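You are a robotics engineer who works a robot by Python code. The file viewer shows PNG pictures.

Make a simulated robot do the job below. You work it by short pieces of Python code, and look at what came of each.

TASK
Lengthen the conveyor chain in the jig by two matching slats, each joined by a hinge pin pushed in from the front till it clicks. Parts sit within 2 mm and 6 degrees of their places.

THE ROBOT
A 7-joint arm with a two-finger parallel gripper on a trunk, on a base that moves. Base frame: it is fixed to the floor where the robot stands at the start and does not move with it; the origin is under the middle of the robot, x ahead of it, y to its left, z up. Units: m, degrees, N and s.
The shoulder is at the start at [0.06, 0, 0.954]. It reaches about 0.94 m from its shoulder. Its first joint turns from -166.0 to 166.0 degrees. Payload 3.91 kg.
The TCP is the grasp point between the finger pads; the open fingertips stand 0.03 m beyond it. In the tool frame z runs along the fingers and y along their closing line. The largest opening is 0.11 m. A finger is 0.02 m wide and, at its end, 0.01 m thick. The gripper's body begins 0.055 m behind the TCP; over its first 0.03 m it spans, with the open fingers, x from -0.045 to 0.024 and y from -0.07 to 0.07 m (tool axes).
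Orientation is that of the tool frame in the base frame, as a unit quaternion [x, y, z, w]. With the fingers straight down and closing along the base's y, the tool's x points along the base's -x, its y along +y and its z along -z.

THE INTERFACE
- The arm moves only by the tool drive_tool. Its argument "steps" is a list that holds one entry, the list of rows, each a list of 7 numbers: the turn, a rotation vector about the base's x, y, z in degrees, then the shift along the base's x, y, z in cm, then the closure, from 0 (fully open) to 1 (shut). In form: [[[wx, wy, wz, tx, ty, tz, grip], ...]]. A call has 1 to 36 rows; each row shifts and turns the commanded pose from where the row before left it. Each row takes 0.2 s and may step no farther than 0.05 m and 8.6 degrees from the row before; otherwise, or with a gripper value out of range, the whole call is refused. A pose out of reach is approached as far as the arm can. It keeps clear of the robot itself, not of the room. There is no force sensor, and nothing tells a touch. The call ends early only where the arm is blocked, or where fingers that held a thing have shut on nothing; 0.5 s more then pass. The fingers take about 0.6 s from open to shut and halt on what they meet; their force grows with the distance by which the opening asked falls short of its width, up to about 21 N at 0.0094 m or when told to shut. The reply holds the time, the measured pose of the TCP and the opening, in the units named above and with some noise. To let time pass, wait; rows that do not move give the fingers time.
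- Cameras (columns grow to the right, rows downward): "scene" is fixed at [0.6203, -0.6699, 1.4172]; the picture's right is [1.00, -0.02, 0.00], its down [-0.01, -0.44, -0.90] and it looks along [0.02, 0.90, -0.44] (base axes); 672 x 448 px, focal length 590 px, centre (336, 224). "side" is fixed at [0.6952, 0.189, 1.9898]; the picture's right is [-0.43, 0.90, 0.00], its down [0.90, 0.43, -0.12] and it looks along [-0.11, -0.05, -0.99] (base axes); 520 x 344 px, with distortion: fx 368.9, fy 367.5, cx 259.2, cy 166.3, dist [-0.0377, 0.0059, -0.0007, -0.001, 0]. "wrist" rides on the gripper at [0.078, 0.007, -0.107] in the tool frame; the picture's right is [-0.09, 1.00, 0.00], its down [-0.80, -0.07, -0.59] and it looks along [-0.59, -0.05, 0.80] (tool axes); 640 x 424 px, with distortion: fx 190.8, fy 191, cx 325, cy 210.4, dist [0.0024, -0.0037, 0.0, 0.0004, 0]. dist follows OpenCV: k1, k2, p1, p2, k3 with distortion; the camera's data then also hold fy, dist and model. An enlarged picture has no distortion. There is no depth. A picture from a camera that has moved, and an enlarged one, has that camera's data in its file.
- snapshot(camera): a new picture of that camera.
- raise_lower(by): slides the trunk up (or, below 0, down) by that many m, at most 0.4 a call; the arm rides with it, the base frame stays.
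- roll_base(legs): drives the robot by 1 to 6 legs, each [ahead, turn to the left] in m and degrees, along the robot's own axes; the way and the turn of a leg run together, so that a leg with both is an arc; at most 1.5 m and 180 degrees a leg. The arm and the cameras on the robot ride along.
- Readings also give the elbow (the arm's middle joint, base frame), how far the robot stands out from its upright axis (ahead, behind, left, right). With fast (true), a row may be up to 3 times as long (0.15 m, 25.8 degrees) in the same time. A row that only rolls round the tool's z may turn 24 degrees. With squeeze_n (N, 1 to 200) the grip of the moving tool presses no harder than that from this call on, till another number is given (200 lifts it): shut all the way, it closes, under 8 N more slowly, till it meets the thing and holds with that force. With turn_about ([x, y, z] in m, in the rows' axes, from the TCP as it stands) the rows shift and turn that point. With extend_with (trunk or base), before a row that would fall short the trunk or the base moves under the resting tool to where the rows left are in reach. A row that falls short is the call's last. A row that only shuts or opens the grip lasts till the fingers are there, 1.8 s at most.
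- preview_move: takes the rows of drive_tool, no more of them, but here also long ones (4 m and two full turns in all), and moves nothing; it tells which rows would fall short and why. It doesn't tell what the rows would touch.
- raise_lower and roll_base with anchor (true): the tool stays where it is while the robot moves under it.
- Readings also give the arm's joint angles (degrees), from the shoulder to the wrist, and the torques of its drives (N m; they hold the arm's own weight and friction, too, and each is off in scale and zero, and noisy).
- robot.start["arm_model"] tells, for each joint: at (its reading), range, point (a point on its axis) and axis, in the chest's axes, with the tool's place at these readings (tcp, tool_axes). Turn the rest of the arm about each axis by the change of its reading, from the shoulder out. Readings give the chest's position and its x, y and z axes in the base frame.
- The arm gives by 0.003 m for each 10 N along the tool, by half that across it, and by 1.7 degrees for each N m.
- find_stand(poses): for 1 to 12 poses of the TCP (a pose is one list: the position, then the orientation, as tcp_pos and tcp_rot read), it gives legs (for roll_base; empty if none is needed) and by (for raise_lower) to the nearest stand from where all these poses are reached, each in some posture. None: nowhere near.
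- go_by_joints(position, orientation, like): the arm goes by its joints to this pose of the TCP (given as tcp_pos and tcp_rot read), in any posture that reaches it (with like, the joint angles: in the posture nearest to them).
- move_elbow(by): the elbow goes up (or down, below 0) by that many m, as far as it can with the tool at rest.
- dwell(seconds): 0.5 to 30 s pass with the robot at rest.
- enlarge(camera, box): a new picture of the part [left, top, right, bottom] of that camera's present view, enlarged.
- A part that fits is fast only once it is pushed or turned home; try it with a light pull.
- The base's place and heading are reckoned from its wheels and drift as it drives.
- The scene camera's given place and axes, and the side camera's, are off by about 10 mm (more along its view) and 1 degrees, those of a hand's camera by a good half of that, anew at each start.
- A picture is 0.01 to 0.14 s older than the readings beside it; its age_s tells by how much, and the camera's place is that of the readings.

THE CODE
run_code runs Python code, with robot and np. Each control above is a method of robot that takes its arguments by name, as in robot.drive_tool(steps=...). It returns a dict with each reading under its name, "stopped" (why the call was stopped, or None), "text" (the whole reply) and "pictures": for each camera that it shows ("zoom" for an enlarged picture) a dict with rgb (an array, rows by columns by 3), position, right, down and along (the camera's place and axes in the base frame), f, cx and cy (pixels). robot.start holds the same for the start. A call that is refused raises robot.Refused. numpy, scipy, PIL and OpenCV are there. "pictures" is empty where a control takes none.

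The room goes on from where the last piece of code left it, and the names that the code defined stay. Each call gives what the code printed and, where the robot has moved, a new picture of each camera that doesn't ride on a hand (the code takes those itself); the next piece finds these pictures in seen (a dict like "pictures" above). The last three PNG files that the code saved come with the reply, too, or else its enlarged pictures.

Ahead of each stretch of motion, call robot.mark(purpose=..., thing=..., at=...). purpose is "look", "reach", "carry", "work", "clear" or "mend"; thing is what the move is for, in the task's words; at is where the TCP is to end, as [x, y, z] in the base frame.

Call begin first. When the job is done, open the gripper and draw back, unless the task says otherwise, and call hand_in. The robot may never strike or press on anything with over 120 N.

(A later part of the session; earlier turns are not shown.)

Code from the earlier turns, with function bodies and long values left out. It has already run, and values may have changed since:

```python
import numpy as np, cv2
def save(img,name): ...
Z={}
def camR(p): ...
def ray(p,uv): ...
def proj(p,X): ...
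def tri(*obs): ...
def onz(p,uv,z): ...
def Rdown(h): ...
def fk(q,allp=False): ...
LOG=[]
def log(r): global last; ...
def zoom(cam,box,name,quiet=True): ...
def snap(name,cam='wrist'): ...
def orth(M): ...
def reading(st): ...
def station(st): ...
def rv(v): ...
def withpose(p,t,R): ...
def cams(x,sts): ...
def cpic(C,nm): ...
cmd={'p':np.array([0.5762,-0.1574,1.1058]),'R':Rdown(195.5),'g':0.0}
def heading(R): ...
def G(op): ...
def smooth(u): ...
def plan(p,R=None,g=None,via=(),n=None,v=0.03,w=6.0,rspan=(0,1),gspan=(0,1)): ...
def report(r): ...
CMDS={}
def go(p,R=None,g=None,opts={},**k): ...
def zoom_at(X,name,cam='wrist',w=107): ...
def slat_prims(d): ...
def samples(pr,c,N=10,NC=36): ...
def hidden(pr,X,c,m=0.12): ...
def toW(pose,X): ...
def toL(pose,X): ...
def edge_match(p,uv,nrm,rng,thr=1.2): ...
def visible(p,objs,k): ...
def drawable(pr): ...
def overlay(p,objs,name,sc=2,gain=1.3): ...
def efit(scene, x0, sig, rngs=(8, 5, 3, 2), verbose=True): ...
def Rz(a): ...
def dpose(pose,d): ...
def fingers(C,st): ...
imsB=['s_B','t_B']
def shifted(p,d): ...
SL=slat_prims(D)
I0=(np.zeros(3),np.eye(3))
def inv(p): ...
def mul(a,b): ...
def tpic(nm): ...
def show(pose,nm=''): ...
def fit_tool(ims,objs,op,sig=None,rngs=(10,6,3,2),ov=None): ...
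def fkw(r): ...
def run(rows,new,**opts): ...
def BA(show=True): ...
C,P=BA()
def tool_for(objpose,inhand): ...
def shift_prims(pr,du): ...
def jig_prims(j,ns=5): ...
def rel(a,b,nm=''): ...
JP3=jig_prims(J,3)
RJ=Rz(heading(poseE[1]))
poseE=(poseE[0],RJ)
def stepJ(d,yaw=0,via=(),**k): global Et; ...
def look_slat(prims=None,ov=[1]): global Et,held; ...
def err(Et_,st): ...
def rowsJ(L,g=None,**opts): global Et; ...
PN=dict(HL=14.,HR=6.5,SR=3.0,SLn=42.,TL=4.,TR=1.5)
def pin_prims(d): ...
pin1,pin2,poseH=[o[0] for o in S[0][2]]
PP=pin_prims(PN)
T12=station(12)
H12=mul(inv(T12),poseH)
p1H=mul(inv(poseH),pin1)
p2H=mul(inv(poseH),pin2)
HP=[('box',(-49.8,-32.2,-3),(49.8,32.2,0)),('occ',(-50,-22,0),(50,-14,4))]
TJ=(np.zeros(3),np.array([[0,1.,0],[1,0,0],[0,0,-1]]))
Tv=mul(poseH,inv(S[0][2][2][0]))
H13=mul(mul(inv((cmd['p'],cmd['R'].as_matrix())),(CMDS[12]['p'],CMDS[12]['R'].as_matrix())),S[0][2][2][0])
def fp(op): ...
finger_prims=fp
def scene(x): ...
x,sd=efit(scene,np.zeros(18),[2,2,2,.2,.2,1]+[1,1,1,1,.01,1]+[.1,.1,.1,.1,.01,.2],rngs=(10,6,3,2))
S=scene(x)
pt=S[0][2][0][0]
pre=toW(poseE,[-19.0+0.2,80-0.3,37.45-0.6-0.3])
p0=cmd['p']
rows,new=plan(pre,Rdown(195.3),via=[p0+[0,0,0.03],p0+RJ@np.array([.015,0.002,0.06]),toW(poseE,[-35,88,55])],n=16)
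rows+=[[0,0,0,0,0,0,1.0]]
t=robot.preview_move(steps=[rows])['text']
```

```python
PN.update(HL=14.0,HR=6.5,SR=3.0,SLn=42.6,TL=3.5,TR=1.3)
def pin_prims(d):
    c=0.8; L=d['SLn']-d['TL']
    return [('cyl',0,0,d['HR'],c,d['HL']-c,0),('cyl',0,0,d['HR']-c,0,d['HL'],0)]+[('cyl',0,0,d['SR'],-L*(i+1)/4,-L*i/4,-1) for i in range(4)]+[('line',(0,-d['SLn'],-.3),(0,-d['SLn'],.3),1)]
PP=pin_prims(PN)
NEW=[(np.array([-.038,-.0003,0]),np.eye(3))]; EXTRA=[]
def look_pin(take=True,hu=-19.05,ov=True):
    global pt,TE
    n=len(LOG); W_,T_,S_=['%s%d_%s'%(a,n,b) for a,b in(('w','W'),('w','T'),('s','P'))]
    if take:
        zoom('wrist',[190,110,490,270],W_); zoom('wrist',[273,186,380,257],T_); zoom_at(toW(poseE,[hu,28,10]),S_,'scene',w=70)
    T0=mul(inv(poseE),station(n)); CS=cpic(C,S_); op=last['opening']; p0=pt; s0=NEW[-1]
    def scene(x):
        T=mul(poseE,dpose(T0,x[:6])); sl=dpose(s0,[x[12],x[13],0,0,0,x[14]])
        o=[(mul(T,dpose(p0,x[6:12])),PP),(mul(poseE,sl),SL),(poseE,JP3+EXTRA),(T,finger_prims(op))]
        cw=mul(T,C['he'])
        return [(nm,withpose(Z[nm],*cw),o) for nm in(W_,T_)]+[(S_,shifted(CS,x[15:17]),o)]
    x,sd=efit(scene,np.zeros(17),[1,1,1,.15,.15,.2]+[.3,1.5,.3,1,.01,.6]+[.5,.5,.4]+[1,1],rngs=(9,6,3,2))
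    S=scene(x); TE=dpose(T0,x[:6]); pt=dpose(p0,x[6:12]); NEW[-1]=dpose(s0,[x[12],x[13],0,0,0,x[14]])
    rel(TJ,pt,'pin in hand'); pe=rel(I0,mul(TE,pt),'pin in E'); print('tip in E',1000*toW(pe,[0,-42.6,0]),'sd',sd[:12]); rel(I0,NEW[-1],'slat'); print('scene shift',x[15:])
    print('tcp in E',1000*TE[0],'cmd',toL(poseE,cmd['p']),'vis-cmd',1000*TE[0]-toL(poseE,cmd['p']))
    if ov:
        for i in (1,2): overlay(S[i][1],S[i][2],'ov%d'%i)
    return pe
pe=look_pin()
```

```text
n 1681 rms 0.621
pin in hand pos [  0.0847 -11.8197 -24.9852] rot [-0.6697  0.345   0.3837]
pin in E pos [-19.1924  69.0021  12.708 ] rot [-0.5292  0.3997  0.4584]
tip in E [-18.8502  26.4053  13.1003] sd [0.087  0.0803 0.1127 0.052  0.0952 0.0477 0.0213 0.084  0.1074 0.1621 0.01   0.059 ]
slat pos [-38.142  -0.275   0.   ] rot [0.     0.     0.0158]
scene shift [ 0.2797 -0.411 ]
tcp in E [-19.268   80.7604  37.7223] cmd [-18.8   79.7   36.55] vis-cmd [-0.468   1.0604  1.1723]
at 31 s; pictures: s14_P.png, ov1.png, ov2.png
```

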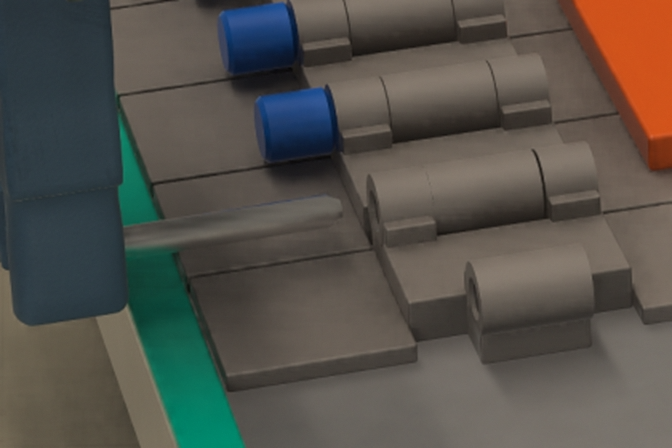

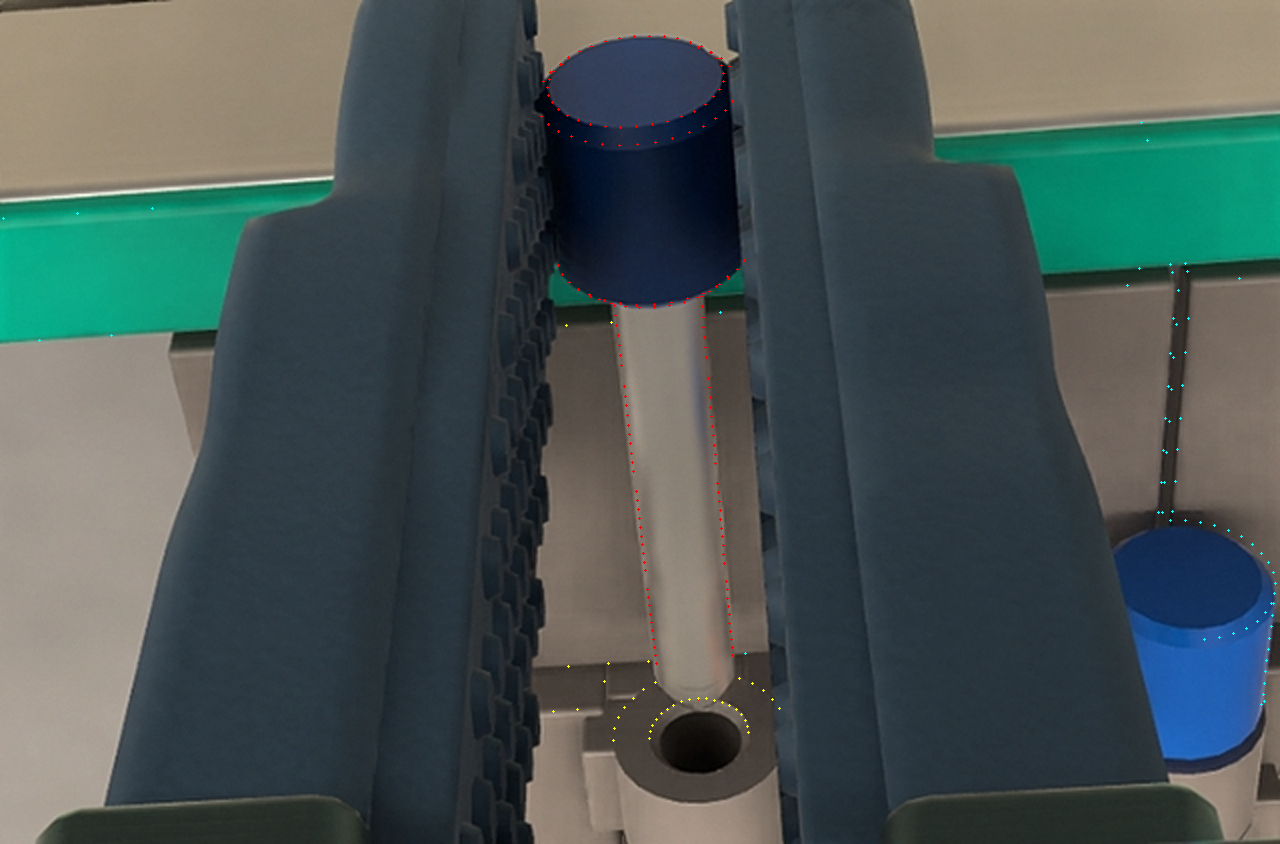

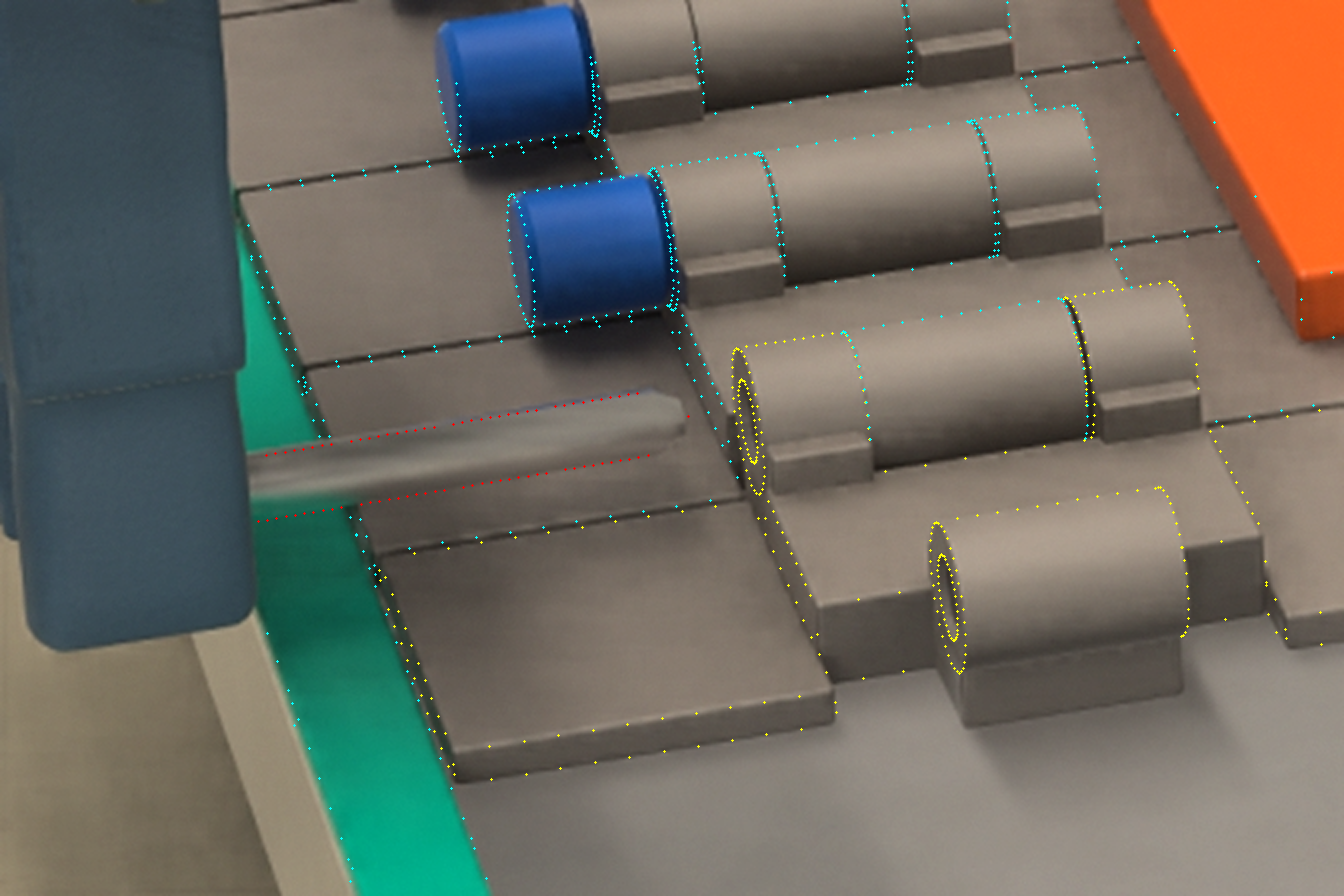

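```python
robot.mark(purpose='work',thing='first hinge pin',at=[float(v) for v in toW(poseE,[-19.05,33,36.7])])
rowsJ([[0.1,-0.8,-0.5,0.3,0,-0.25],[0.05,-1.4,-0.3,0.2,0,-0.15],[0,-2,0],[0,-2.5,0],[0,-3,0],[0,-3,0],[0,-3,0],[0,-3,0],[0,-2,0],[0,0,0]])
pe=look_pin()
```

```text
time: 33.2
tcp_pos: [0.4897, 0.2636, 0.9171]
tcp_rot: [-0.131, 0.991, 0.0, -0.007]
opening: 0.012
joint angles: [-109.1, 38.7, -102.0, 134.1, 43.1, 64.0, -18.5]
joint torques: [1.1, -8.71, -5.57, -6.03, 0.12, -0.19, 0.03]
elbow: [0.166, 0.2519, 1.2529]
joints allow a turn about the tool's z of: [220.0, -200.0]
trunk travel left (down, up): [-0.399, 0.211]
robot x, y, heading: [0.21, 0.0275, 15.4]
stands out: [0.387, 0.25, 0.31, 0.258]
chest position: [0.2089, 0.0301, 0.9529]
chest axes: [[0.9635, 0.2679, -0.0001], [-0.2679, 0.9635, -0.0002], [0.0, 0.0002, 1.0]]
cmd [0.489  0.2621 0.9157] 194.9 | meas-cmd mm [0.7009 1.526  1.3518] deg [0.0291 0.3137 0.16  ] stopped None
fk-cmd [-0.0734  0.9596  1.4276]
n 1831 rms 0.61
pin in hand pos [  0.0239 -11.552  -24.6067] rot [-0.5762  0.3426 -0.0709]
pin in E pos [-18.8844  48.2782  12.3616] rot [ 0.1964  0.3403 -0.5308]
tip in E [-19.2795   5.6803  12.2168] sd [0.0628 0.0548 0.0748 0.0423 0.0947 0.034  0.0221 0.0824 0.0934 0.2252 0.01   0.0817]
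slat pos [-38.0836  -0.4077   0.    ] rot [ 0.      0.     -0.0878]
scene shift [ 0.1493 -0.3581]
tcp in E [-18.8187  59.4979  37.1215] cmd [-18.65  59.    35.75] vis-cmd [-0.1687  0.4979  1.3715]
at 33 s; pictures: scene, side, s15_P.png, ov1.png, ov2.png
```

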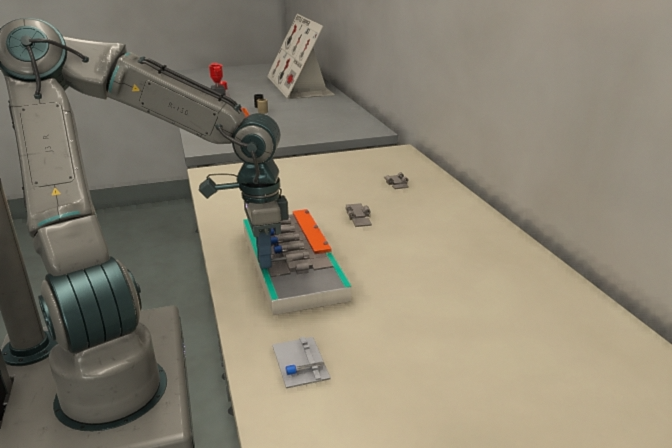

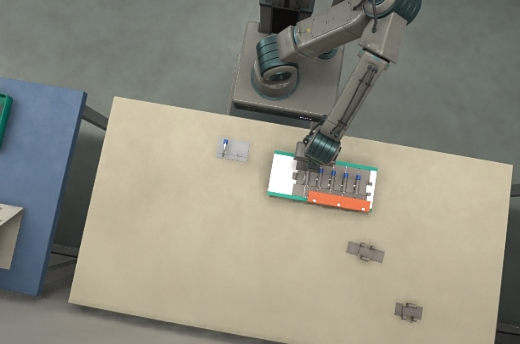

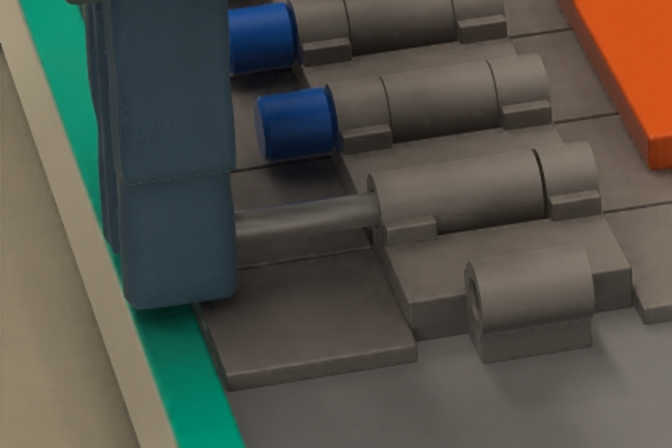

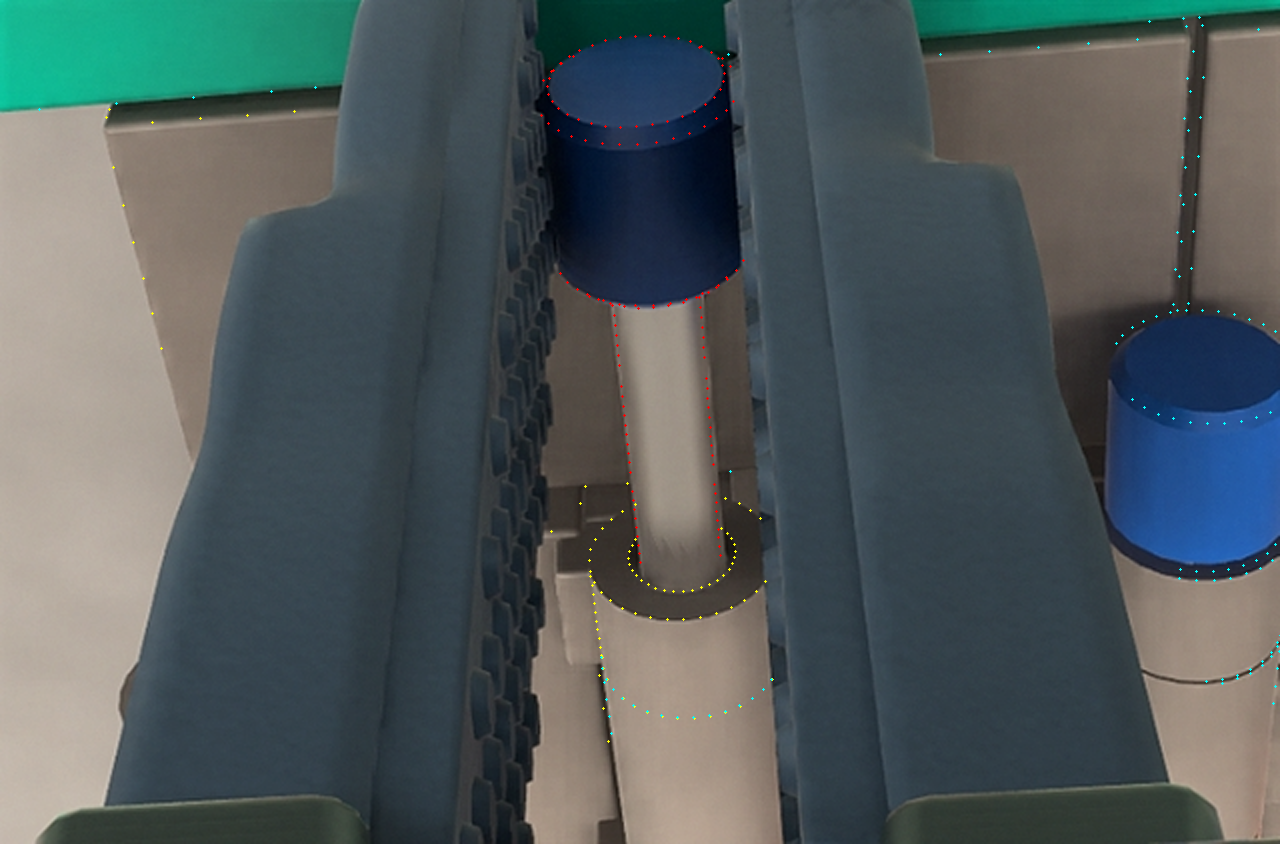

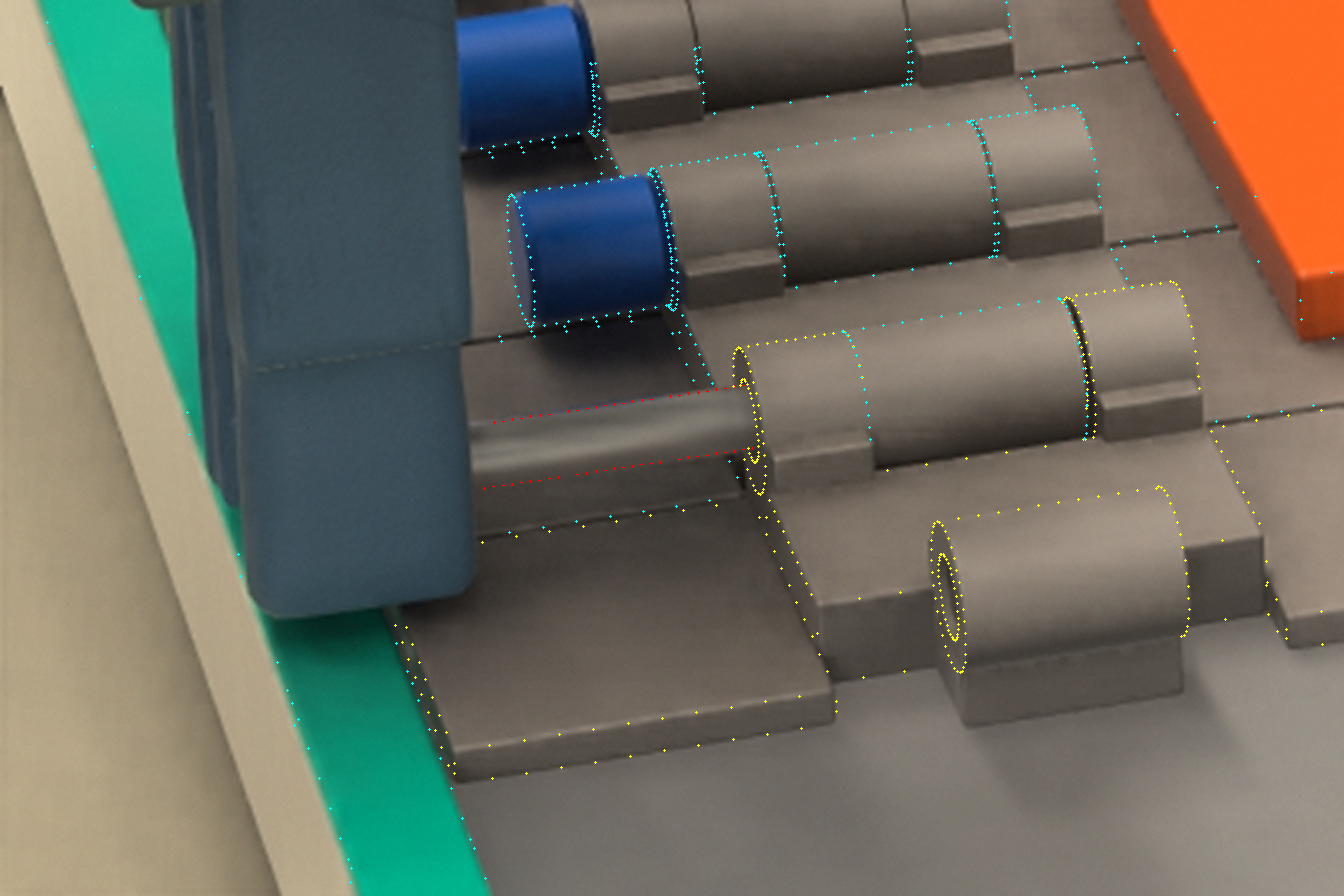

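```python
rowsJ([[-0.05,-2.5,-0.15,0,0,0.15],[-0.05,-4,-0.15,0,0,0.1],[0,-4.5,0],[0,-4.5,0],[0,-4,0],[0,-3,0],[0,-2.5,0],[0,-1.8,0],[0,-1.2,0],[0,-0.8,0],[0,0,0]])
pe=look_pin()
```

```text
time: 35.5
tcp_pos: [0.5143, 0.2685, 0.9155]
tcp_rot: [-0.131, 0.991, 0.0, -0.008]
opening: 0.012
joint angles: [-102.2, 37.9, -96.7, 130.4, 43.1, 63.7, -19.0]
joint torques: [1.62, -8.27, -7.13, -6.85, 0.12, -1.44, 0.06]
elbow: [0.1936, 0.2675, 1.2564]
joints allow a turn about the tool's z of: [220.0, -190.0]
trunk travel left (down, up): [-0.399, 0.211]
robot x, y, heading: [0.21, 0.0275, 15.4]
stands out: [0.414, 0.25, 0.312, 0.258]
chest position: [0.2085, 0.03, 0.9529]
chest axes: [[0.9635, 0.2678, 0.0005], [-0.2678, 0.9635, -0.0003], [-0.0005, 0.0001, 1.0]]
cmd [0.5168 0.2697 0.9154] 195.15 | meas-cmd mm [-2.4704 -1.2032  0.0518] deg [ 0.0133  0.4274 -0.09  ] stopped None
fk-cmd [-2.1188 -0.1751  0.2042]
n 1978 rms 0.572
pin in hand pos [  0.0199 -11.4817 -24.5962] rot [-0.3849  0.3401 -0.5566]
pin in E pos [-19.3087  22.2409  11.1069] rot [ 0.3428  0.2995 -0.9701]
tip in E [-20.0306 -20.3522  10.8539] sd [0.0421 0.0341 0.0604 0.0347 0.0628 0.0258 0.0656 0.1372 0.2099 0.3061 0.01   0.3061]
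slat pos [-38.407   -0.4172   0.    ] rot [ 0.      0.     -0.0193]
scene shift [ 0.0807 -0.3864]
tcp in E [-19.2661  33.4099  35.8467] cmd [-18.75  30.2   35.45] vis-cmd [-0.5161  3.2099  0.3967]
at 36 s; pictures: scene, side, s16_P.png, ov1.png, ov2.png
```

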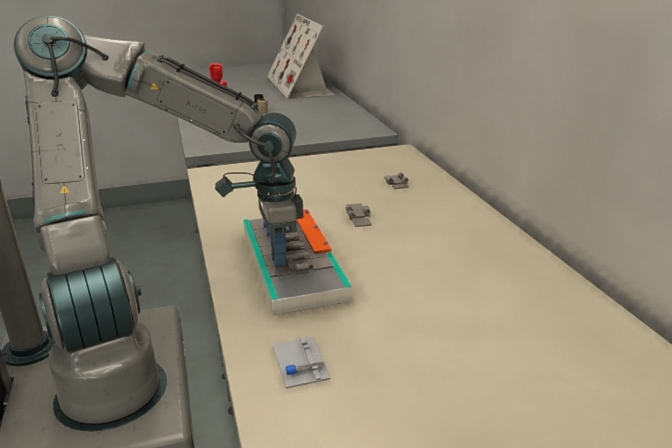

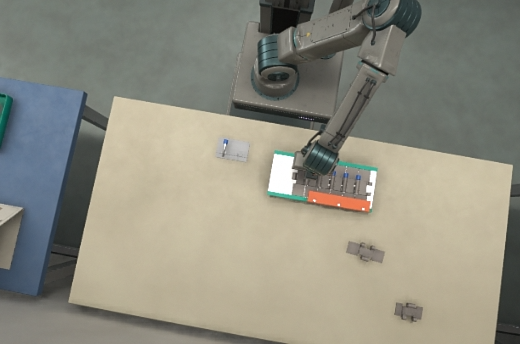

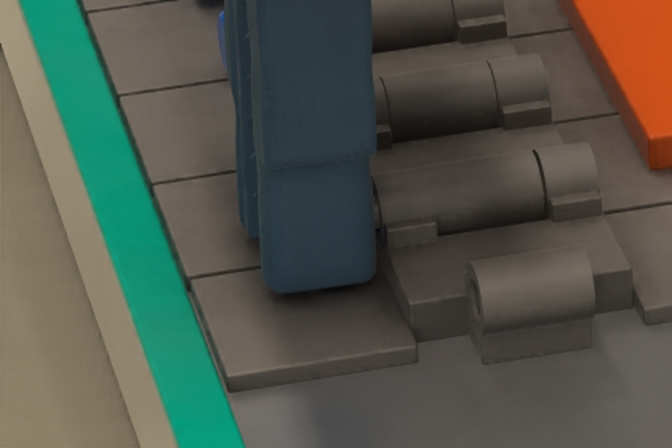

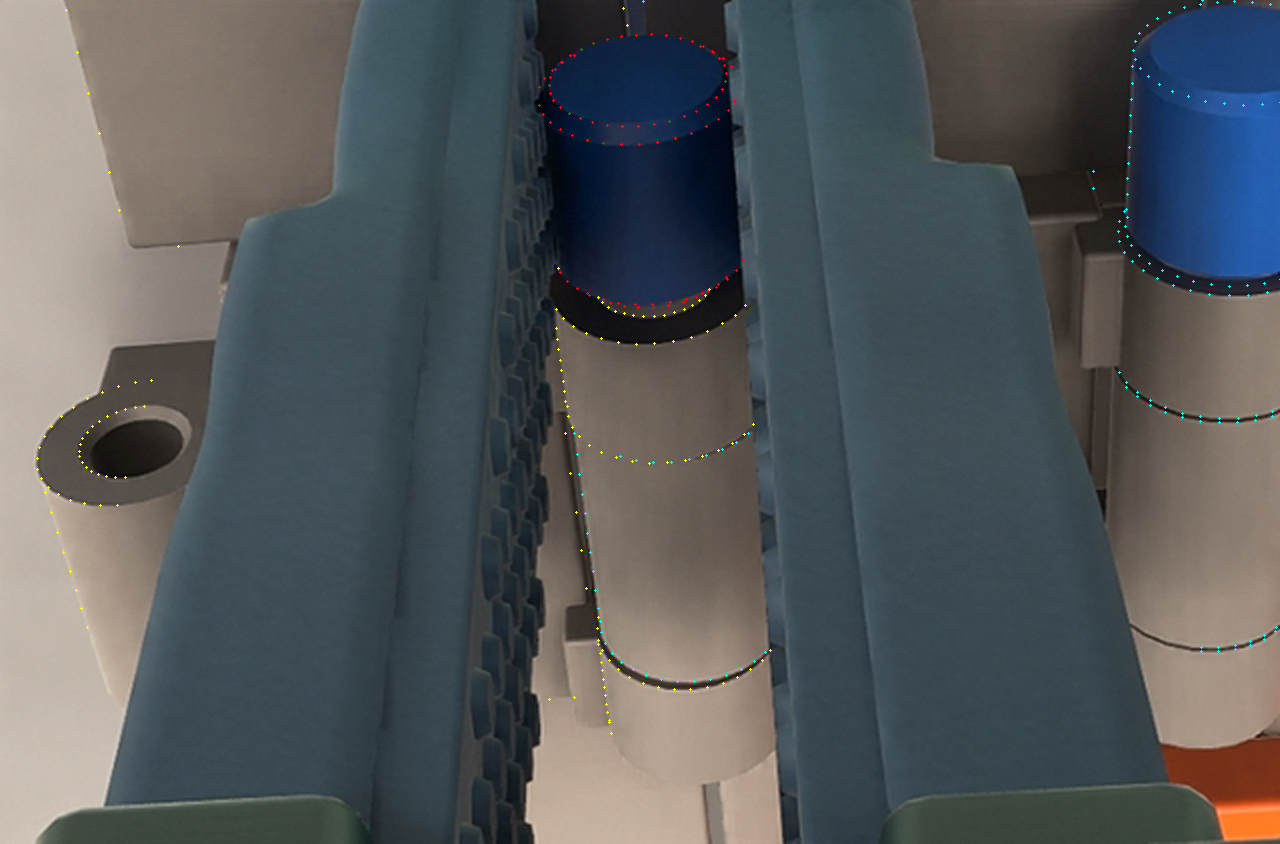

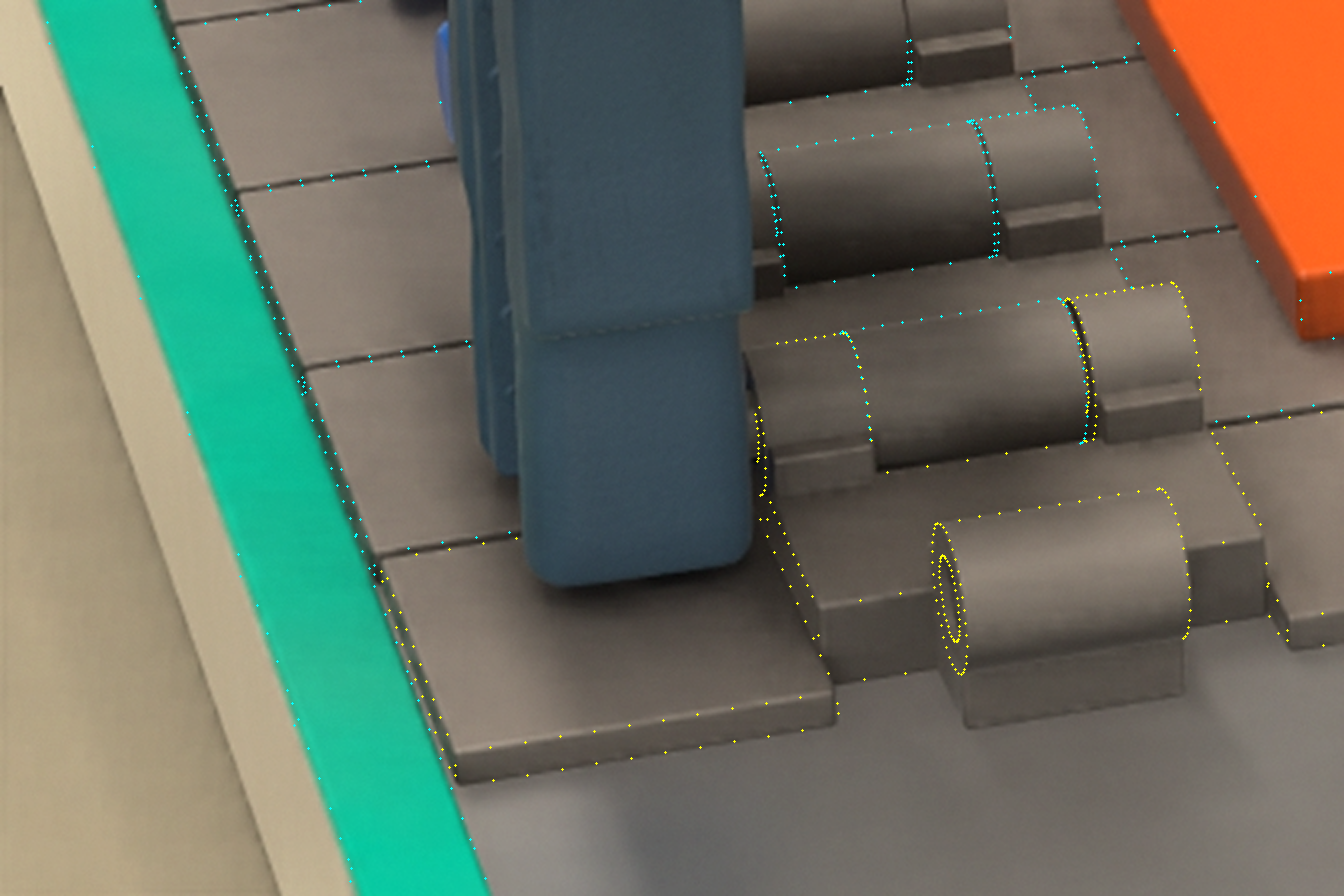

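```python
def force(r,r0):
    q=np.array(r['joint angles']); Jm=np.zeros((3,7))
    def pp(q): p,R=fk(q); return p+R@np.array([-.005,0,.025])
    for i in range(7):
        d=np.zeros(7);d[i]=.1; Jm[:,i]=(pp(q+d)-pp(q-d))/np.radians(.2)
    w=1/np.array([.6,.8,.5,.5,.1,.1,.1]); dt=np.array(r['joint torques'])-np.array(r0['joint torques'])
    return RJ.T@Rz(15.52)@np.linalg.lstsq(Jm.T*w[:,None],dt*w,rcond=None)[0]
ref=LOG[14]; print('F',force(last,ref))
rowsJ([[0.1,-1.2,0.15],[0.1,-1.2,0.15],[0,-1.0,0],[0,-0.6,0],[0,0,0]])
print('F',force(last,ref)); pe=look_pin()
```

```text
F [-1.863  -5.0155 -0.5584]
time: 36.6
tcp_pos: [0.5161, 0.2691, 0.9164]
tcp_rot: [-0.132, 0.991, -0.001, -0.009]
opening: 0.012
joint angles: [-101.4, 37.8, -96.1, 129.8, 42.9, 64.0, -19.0]
joint torques: [2.92, -9.3, -7.76, -8.83, 0.48, -2.33, 0.05]
elbow: [0.1944, 0.2669, 1.255]
joints allow a turn about the tool's z of: [220.0, -190.0]
trunk travel left (down, up): [-0.399, 0.211]
robot x, y, heading: [0.2099, 0.0275, 15.4]
stands out: [0.417, 0.25, 0.312, 0.258]
chest position: [0.2073, 0.0295, 0.9527]
chest axes: [[0.9634, 0.2681, 0.0008], [-0.2681, 0.9634, -0.0004], [-0.0009, 0.0002, 1.0]]
cmd [0.5206 0.271  0.9157] 195.15 | meas-cmd mm [-4.4701 -1.8689  0.6518] deg [-0.1149  0.5259  0.024 ] stopped None
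fk-cmd [-3.3529 -0.4983  0.5151]
F [-1.5398 -9.2903  0.9372]
n 1914 rms 0.581
pin in hand pos [ -0.041  -11.3918 -24.435 ] rot [-0.4825  0.3393 -0.9103]
pin in E pos [-19.3868  20.4641  11.4052] rot [ 0.4695  0.4152 -1.2271]
tip in E [-20.3003 -22.1247  11.0594] sd [0.0422 0.0333 0.0595 0.0347 0.0628 0.0255 0.0704 0.1412 0.2253 0.3128 0.01   0.3171]
slat pos [-38.4035  -0.4254   0.    ] rot [0.     0.     0.0034]
scene shift [-0.0042 -0.3922]
tcp in E [-19.2546  31.4479  36.0259] cmd [-18.55  26.2   35.75] vis-cmd [-0.7046  5.2479  0.2759]
at 37 s; pictures: scene, side, s17_P.png, ov1.png, ov2.png
```

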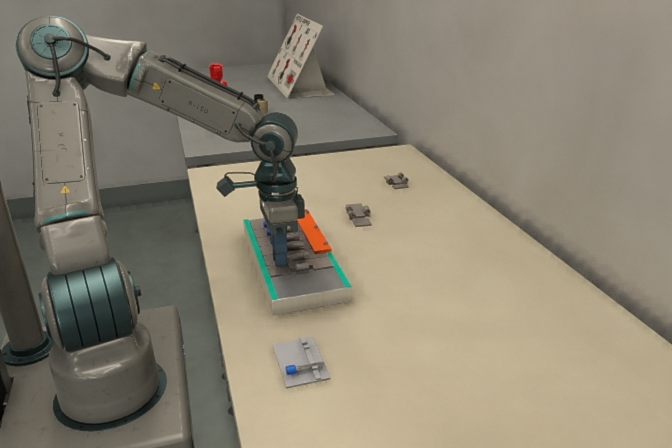

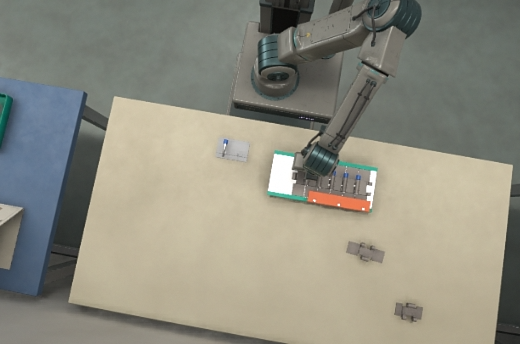

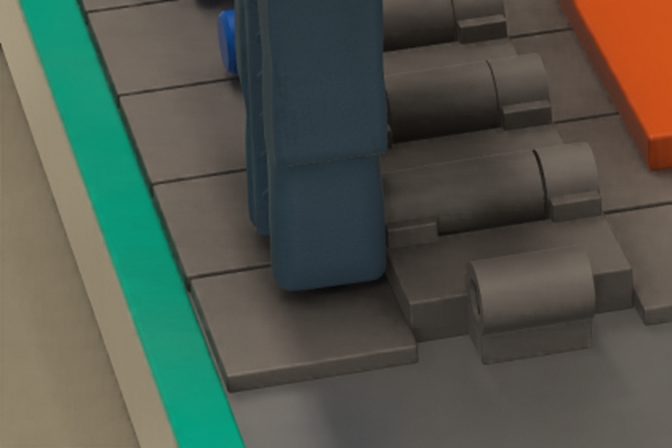

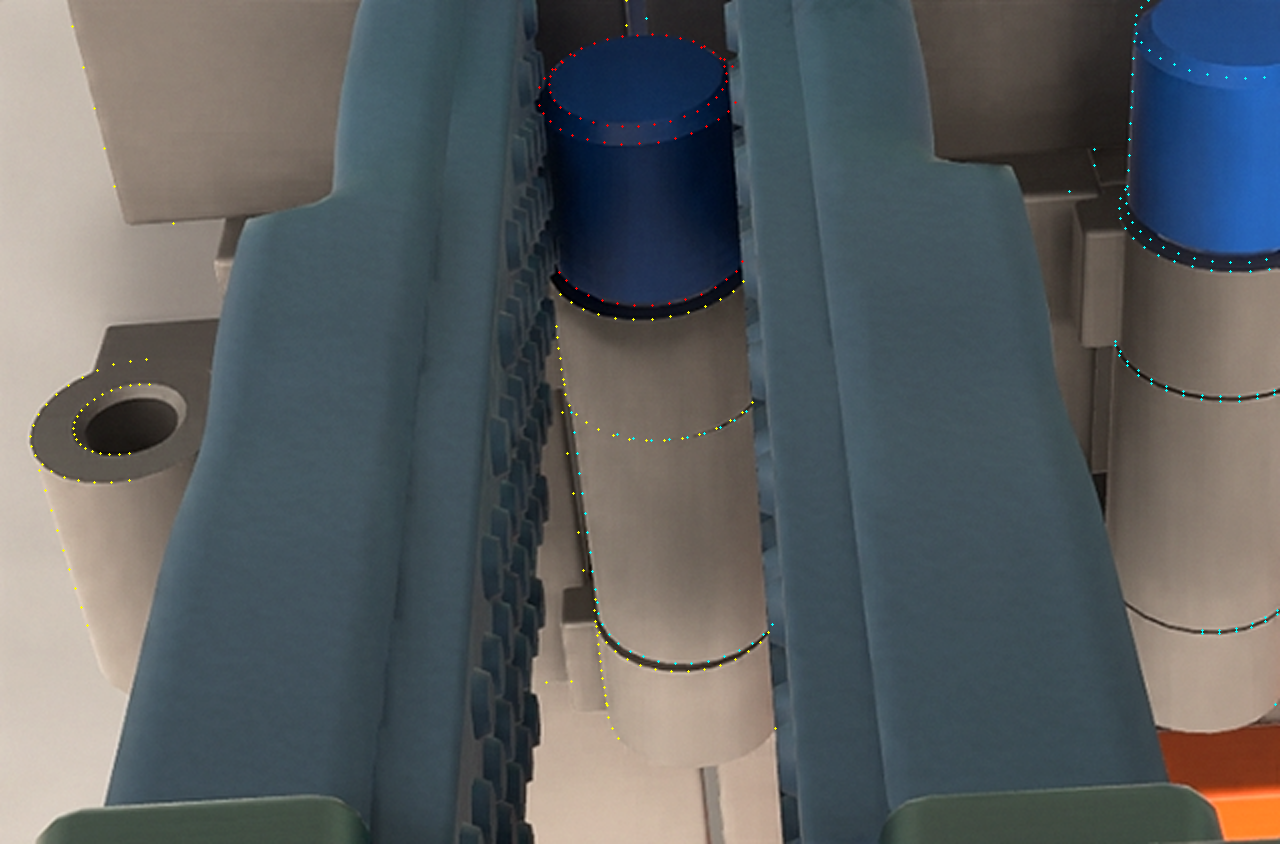

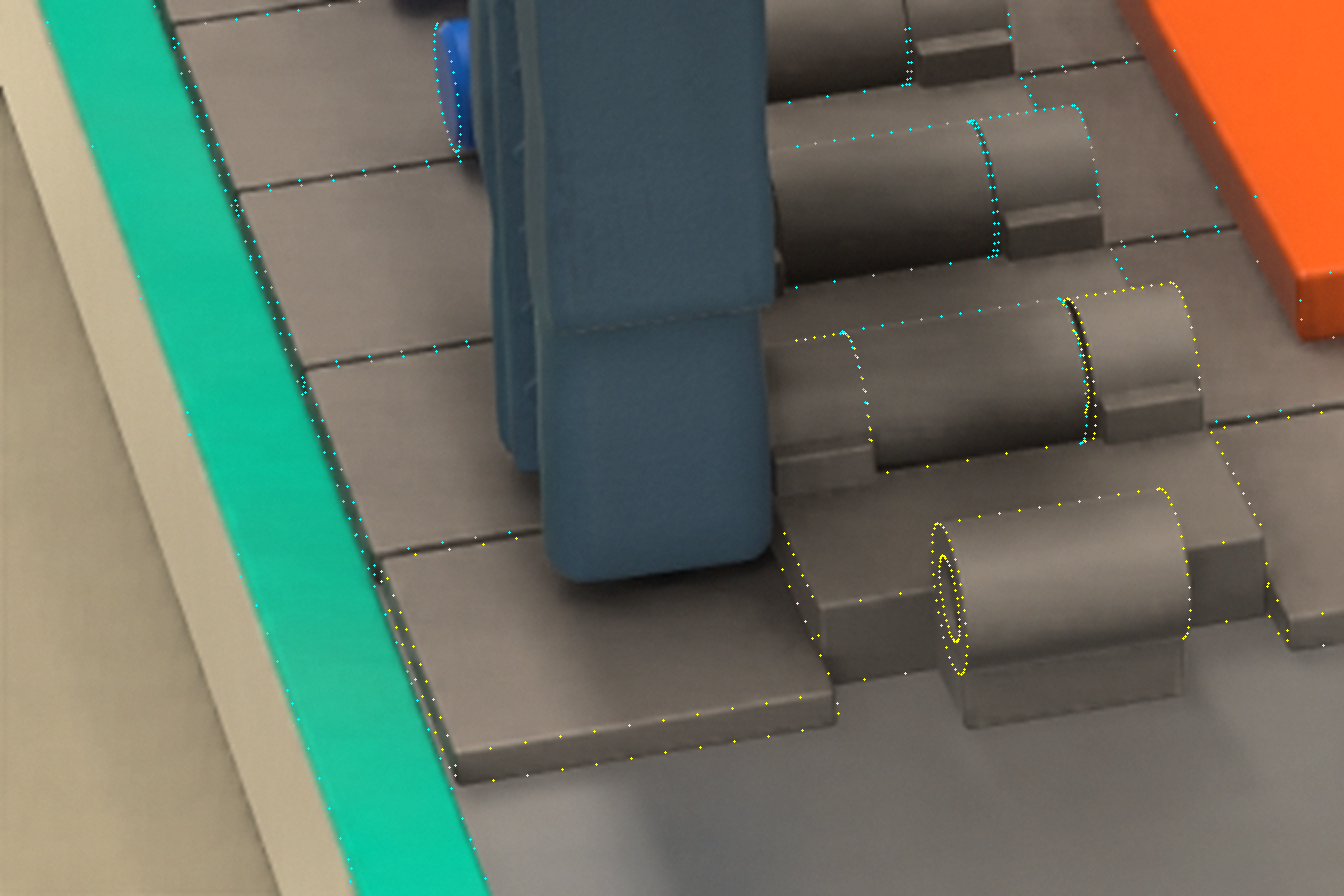

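```python
rowsJ([[0,2.5,0],[0,2.5,0],[0,1.5,0],[0,0.9,0],[0,0,0],[0,0,0]])
print('F',force(last,ref)); pe=look_pin()
```

```text
time: 37.9
tcp_pos: [0.516, 0.2697, 0.9161]
tcp_rot: [-0.131, 0.991, 0.0, -0.001]
opening: 0.012
joint angles: [-103.1, 37.8, -97.4, 130.7, 43.1, 63.1, -18.9]
joint torques: [0.04, -8.79, -5.58, -3.81, -0.49, 1.01, 0.11]
elbow: [0.1896, 0.264, 1.2566]
joints allow a turn about the tool's z of: [220.0, -190.0]
trunk travel left (down, up): [-0.399, 0.211]
robot x, y, heading: [0.2102, 0.0275, 15.4]
stands out: [0.412, 0.25, 0.311, 0.258]
chest position: [0.2094, 0.0297, 0.953]
chest axes: [[0.9636, 0.2673, -0.0006], [-0.2673, 0.9636, -0.0003], [0.0005, 0.0005, 1.0]]
cmd [0.5134 0.269  0.9157] 195.15 | meas-cmd mm [2.5587 0.7161 0.3518] deg [ 0.1191 -0.368  -0.0896] stopped None
fk-cmd [0.8905 0.5939 1.1811]
F [-1.1485  6.0201  1.4955]
n 1960 rms 0.568
pin in hand pos [ -0.0638 -11.2678 -24.4664] rot [ 0.4816  0.3314 -0.9841]
pin in E pos [-19.4422  21.3716  11.803 ] rot [ 0.4936  0.4178 -1.3624]
tip in E [-20.4564 -21.2148  11.4398] sd [0.0428 0.0334 0.0594 0.0347 0.0615 0.0253 0.0628 0.1341 0.2023 0.3083 0.01   0.2951]
slat pos [-38.3855   0.3002   0.    ] rot [ 0.      0.     -0.0652]
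scene shift [-0.1015 -0.5545]
tcp in E [-19.2666  32.6337  36.2715] cmd [-18.55  33.6   35.75] vis-cmd [-0.7166 -0.9663  0.5215]
at 38 s; pictures: scene, side, s18_P.png, ov1.png, ov2.png
```

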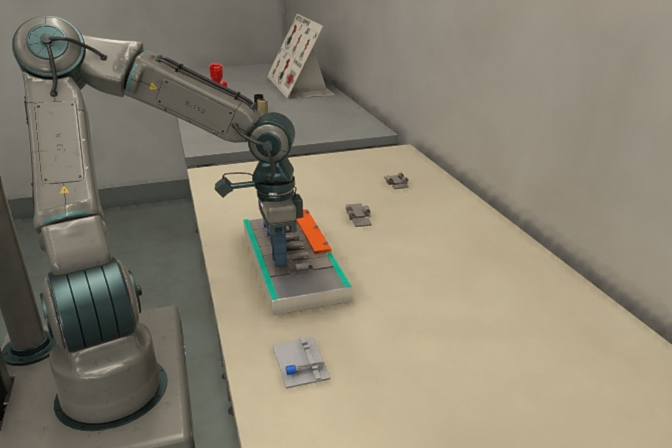

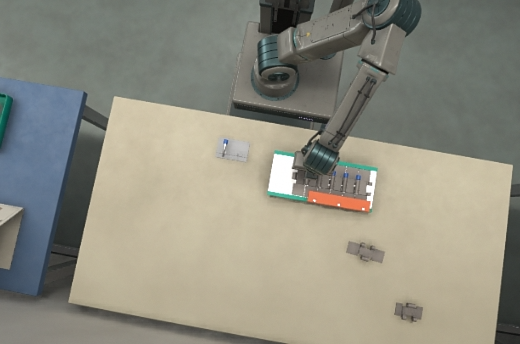

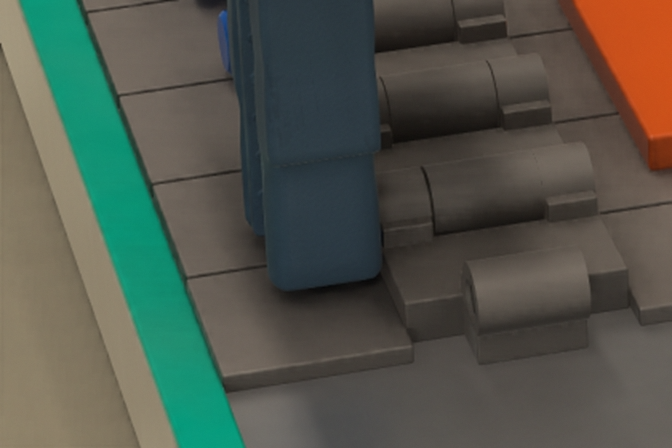

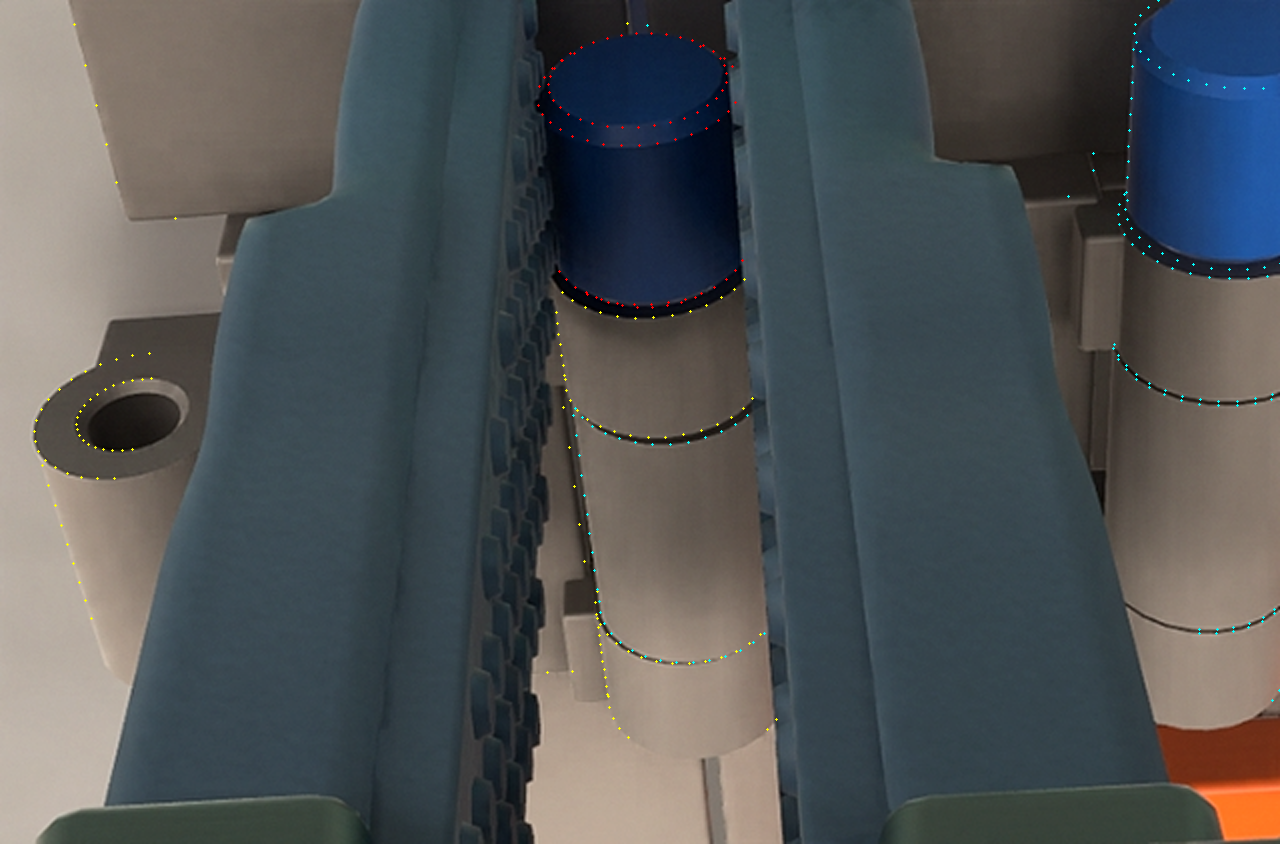

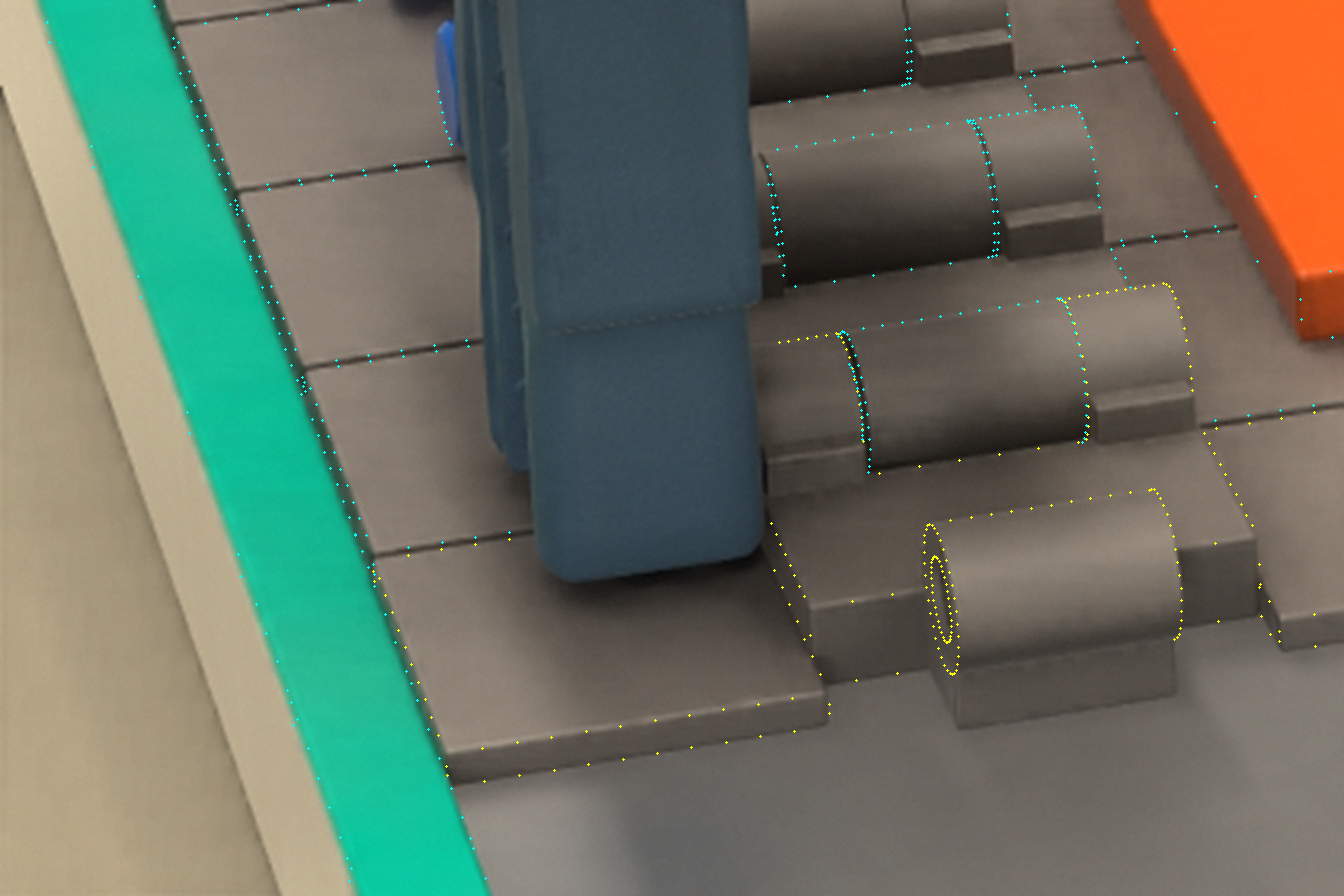

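```python
cB=np.mean([P['B%d'%i] for i in range(1,5)],0); poseB=(cB-[0,0,.0035],Rz(188.7))
CP={nm:cpic(C,nm) for nm in imsB}
x,sd=efit(lambda x:[(nm,CP[nm],[(dpose(poseB,x),SL)]) for nm in CP],np.zeros(6),[1,1,1,.05,.05,1]); poseB=dpose(poseB,x); print(poseB[0],heading(poseB[1]))
gB=toW(poseB,[3,0,34.8]); hv=gB+[0,0,0.022]
L=[[0,-1.9,0],[0,0,0,G(0.023)],[0,1,3],[0,1,10],[0,0,14]]
sv=dict(cmd); rows0=[];g=cmd['g']
for d in L:
    if len(d)==4:g=d[3]
    dd=RJ@np.array(d[:3])/1000; rows0.append([0,0,0,*map(float,dd*100),g]); cmd['p']=cmd['p']+dd
cmd['g']=g; p0=cmd['p']
rows,new=plan(hv,Rdown(heading(poseB[1])),G(0.06),via=[p0+[0.005,0.005,0.03],hv+[-0.03,-0.04,0.065],hv+[0,0,0.02]],n=15,gspan=(0.1,0.7))
rows+=[[0,0,0,0,0,0,new['g']]]; cmd.update(sv)
t=robot.preview_move(steps=[rows0+rows])['text']; print(t,np.abs(rows).max(0))
if t.startswith('every'):
    robot.mark(purpose='clear',thing='first hinge pin',at=[float(v) for v in p0]); rowsJ(L)
    robot.mark(purpose='reach',thing='second matching slat',at=[float(v) for v in gB]); run(rows,new)
    n=len(LOG); zoom_at(toW(poseE,[-25,10,10]),'s20_J','scene',w=80); zoom_at(cB,'w20_B',w=180)
    b=fit_tool(['w20_B'],[(mul(inv(station(n)),poseB),SL)],last['opening'],ov=[0])[0]
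```

```text
n 859 rms 0.503
[0.6712 0.5397 0.8492] 188.59489079586163
every row is in reach [0.0107 0.0488 0.6545 1.6823 3.1286 1.5983 0.7909]
time: 39.5
tcp_pos: [0.5127, 0.268, 0.9429]
tcp_rot: [-0.133, 0.991, 0.001, -0.006]
opening: 0.0229
joint angles: [-106.0, 37.2, -102.1, 128.5, 40.1, 67.3, -17.1]
joint torques: [1.04, -7.9, -5.2, -5.78, 0.02, 0.02, 0.09]
elbow: [0.1833, 0.2547, 1.2611]
joints allow a turn about the tool's z of: [220.0, -190.0]
trunk travel left (down, up): [-0.399, 0.211]
robot x, y, heading: [0.21, 0.0275, 15.4]
stands out: [0.409, 0.25, 0.303, 0.258]
chest position: [0.2096, 0.0291, 0.9523]
chest axes: [[0.9635, 0.2678, 0.0001], [-0.2678, 0.9635, -0.0002], [-0.0001, 0.0001, 1.0]]
cmd [0.5133 0.269  0.9427] 195.15 | meas-cmd mm [-0.645  -0.957   0.1518] deg [0.1581 0.2153 0.1368] stopped None
fk-cmd [-0.9869 -0.4879  0.942 ]
time: 43.0
tcp_pos: [0.6666, 0.5391, 0.9075]
tcp_rot: [-0.077, 0.997, 0.0, -0.002]
opening: 0.0598
joint angles: [-65.8, 62.6, -70.9, 65.5, 57.2, 86.0, 13.0]
joint torques: [0.43, -23.56, -7.75, -3.82, 0.04, -0.01, 0.02]
elbow: [0.3535, 0.3809, 1.1172]
joints allow a turn about the tool's z of: [160.0, -200.0]
trunk travel left (down, up): [-0.399, 0.211]
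robot x, y, heading: [0.21, 0.0275, 15.4]
stands out: [0.624, 0.25, 0.427, 0.258]
chest position: [0.209, 0.0292, 0.9543]
chest axes: [[0.9635, 0.2678, 0.0], [-0.2678, 0.9635, -0.0001], [0.0, 0.0001, 1.0]]
cmd [0.6683 0.5393 0.906 ] 188.59 | meas-cmd mm [-1.6742 -0.1566  1.5244] deg [-0.0172  0.2285  0.2377] stopped None
fk-cmd [-1.3655 -0.6789  1.1041]
n 398 rms 0.532
 in tool mm [-5.4114 -0.3199 57.8699] rot [-0.1884  0.3018 -0.2469]
   sd [0.0698 0.0294 0.1175 0.1023 0.1765 0.0486]
at 43 s; pictures: scene, side, s20_J.png, w20_B.png, ov_w20_B.png
```

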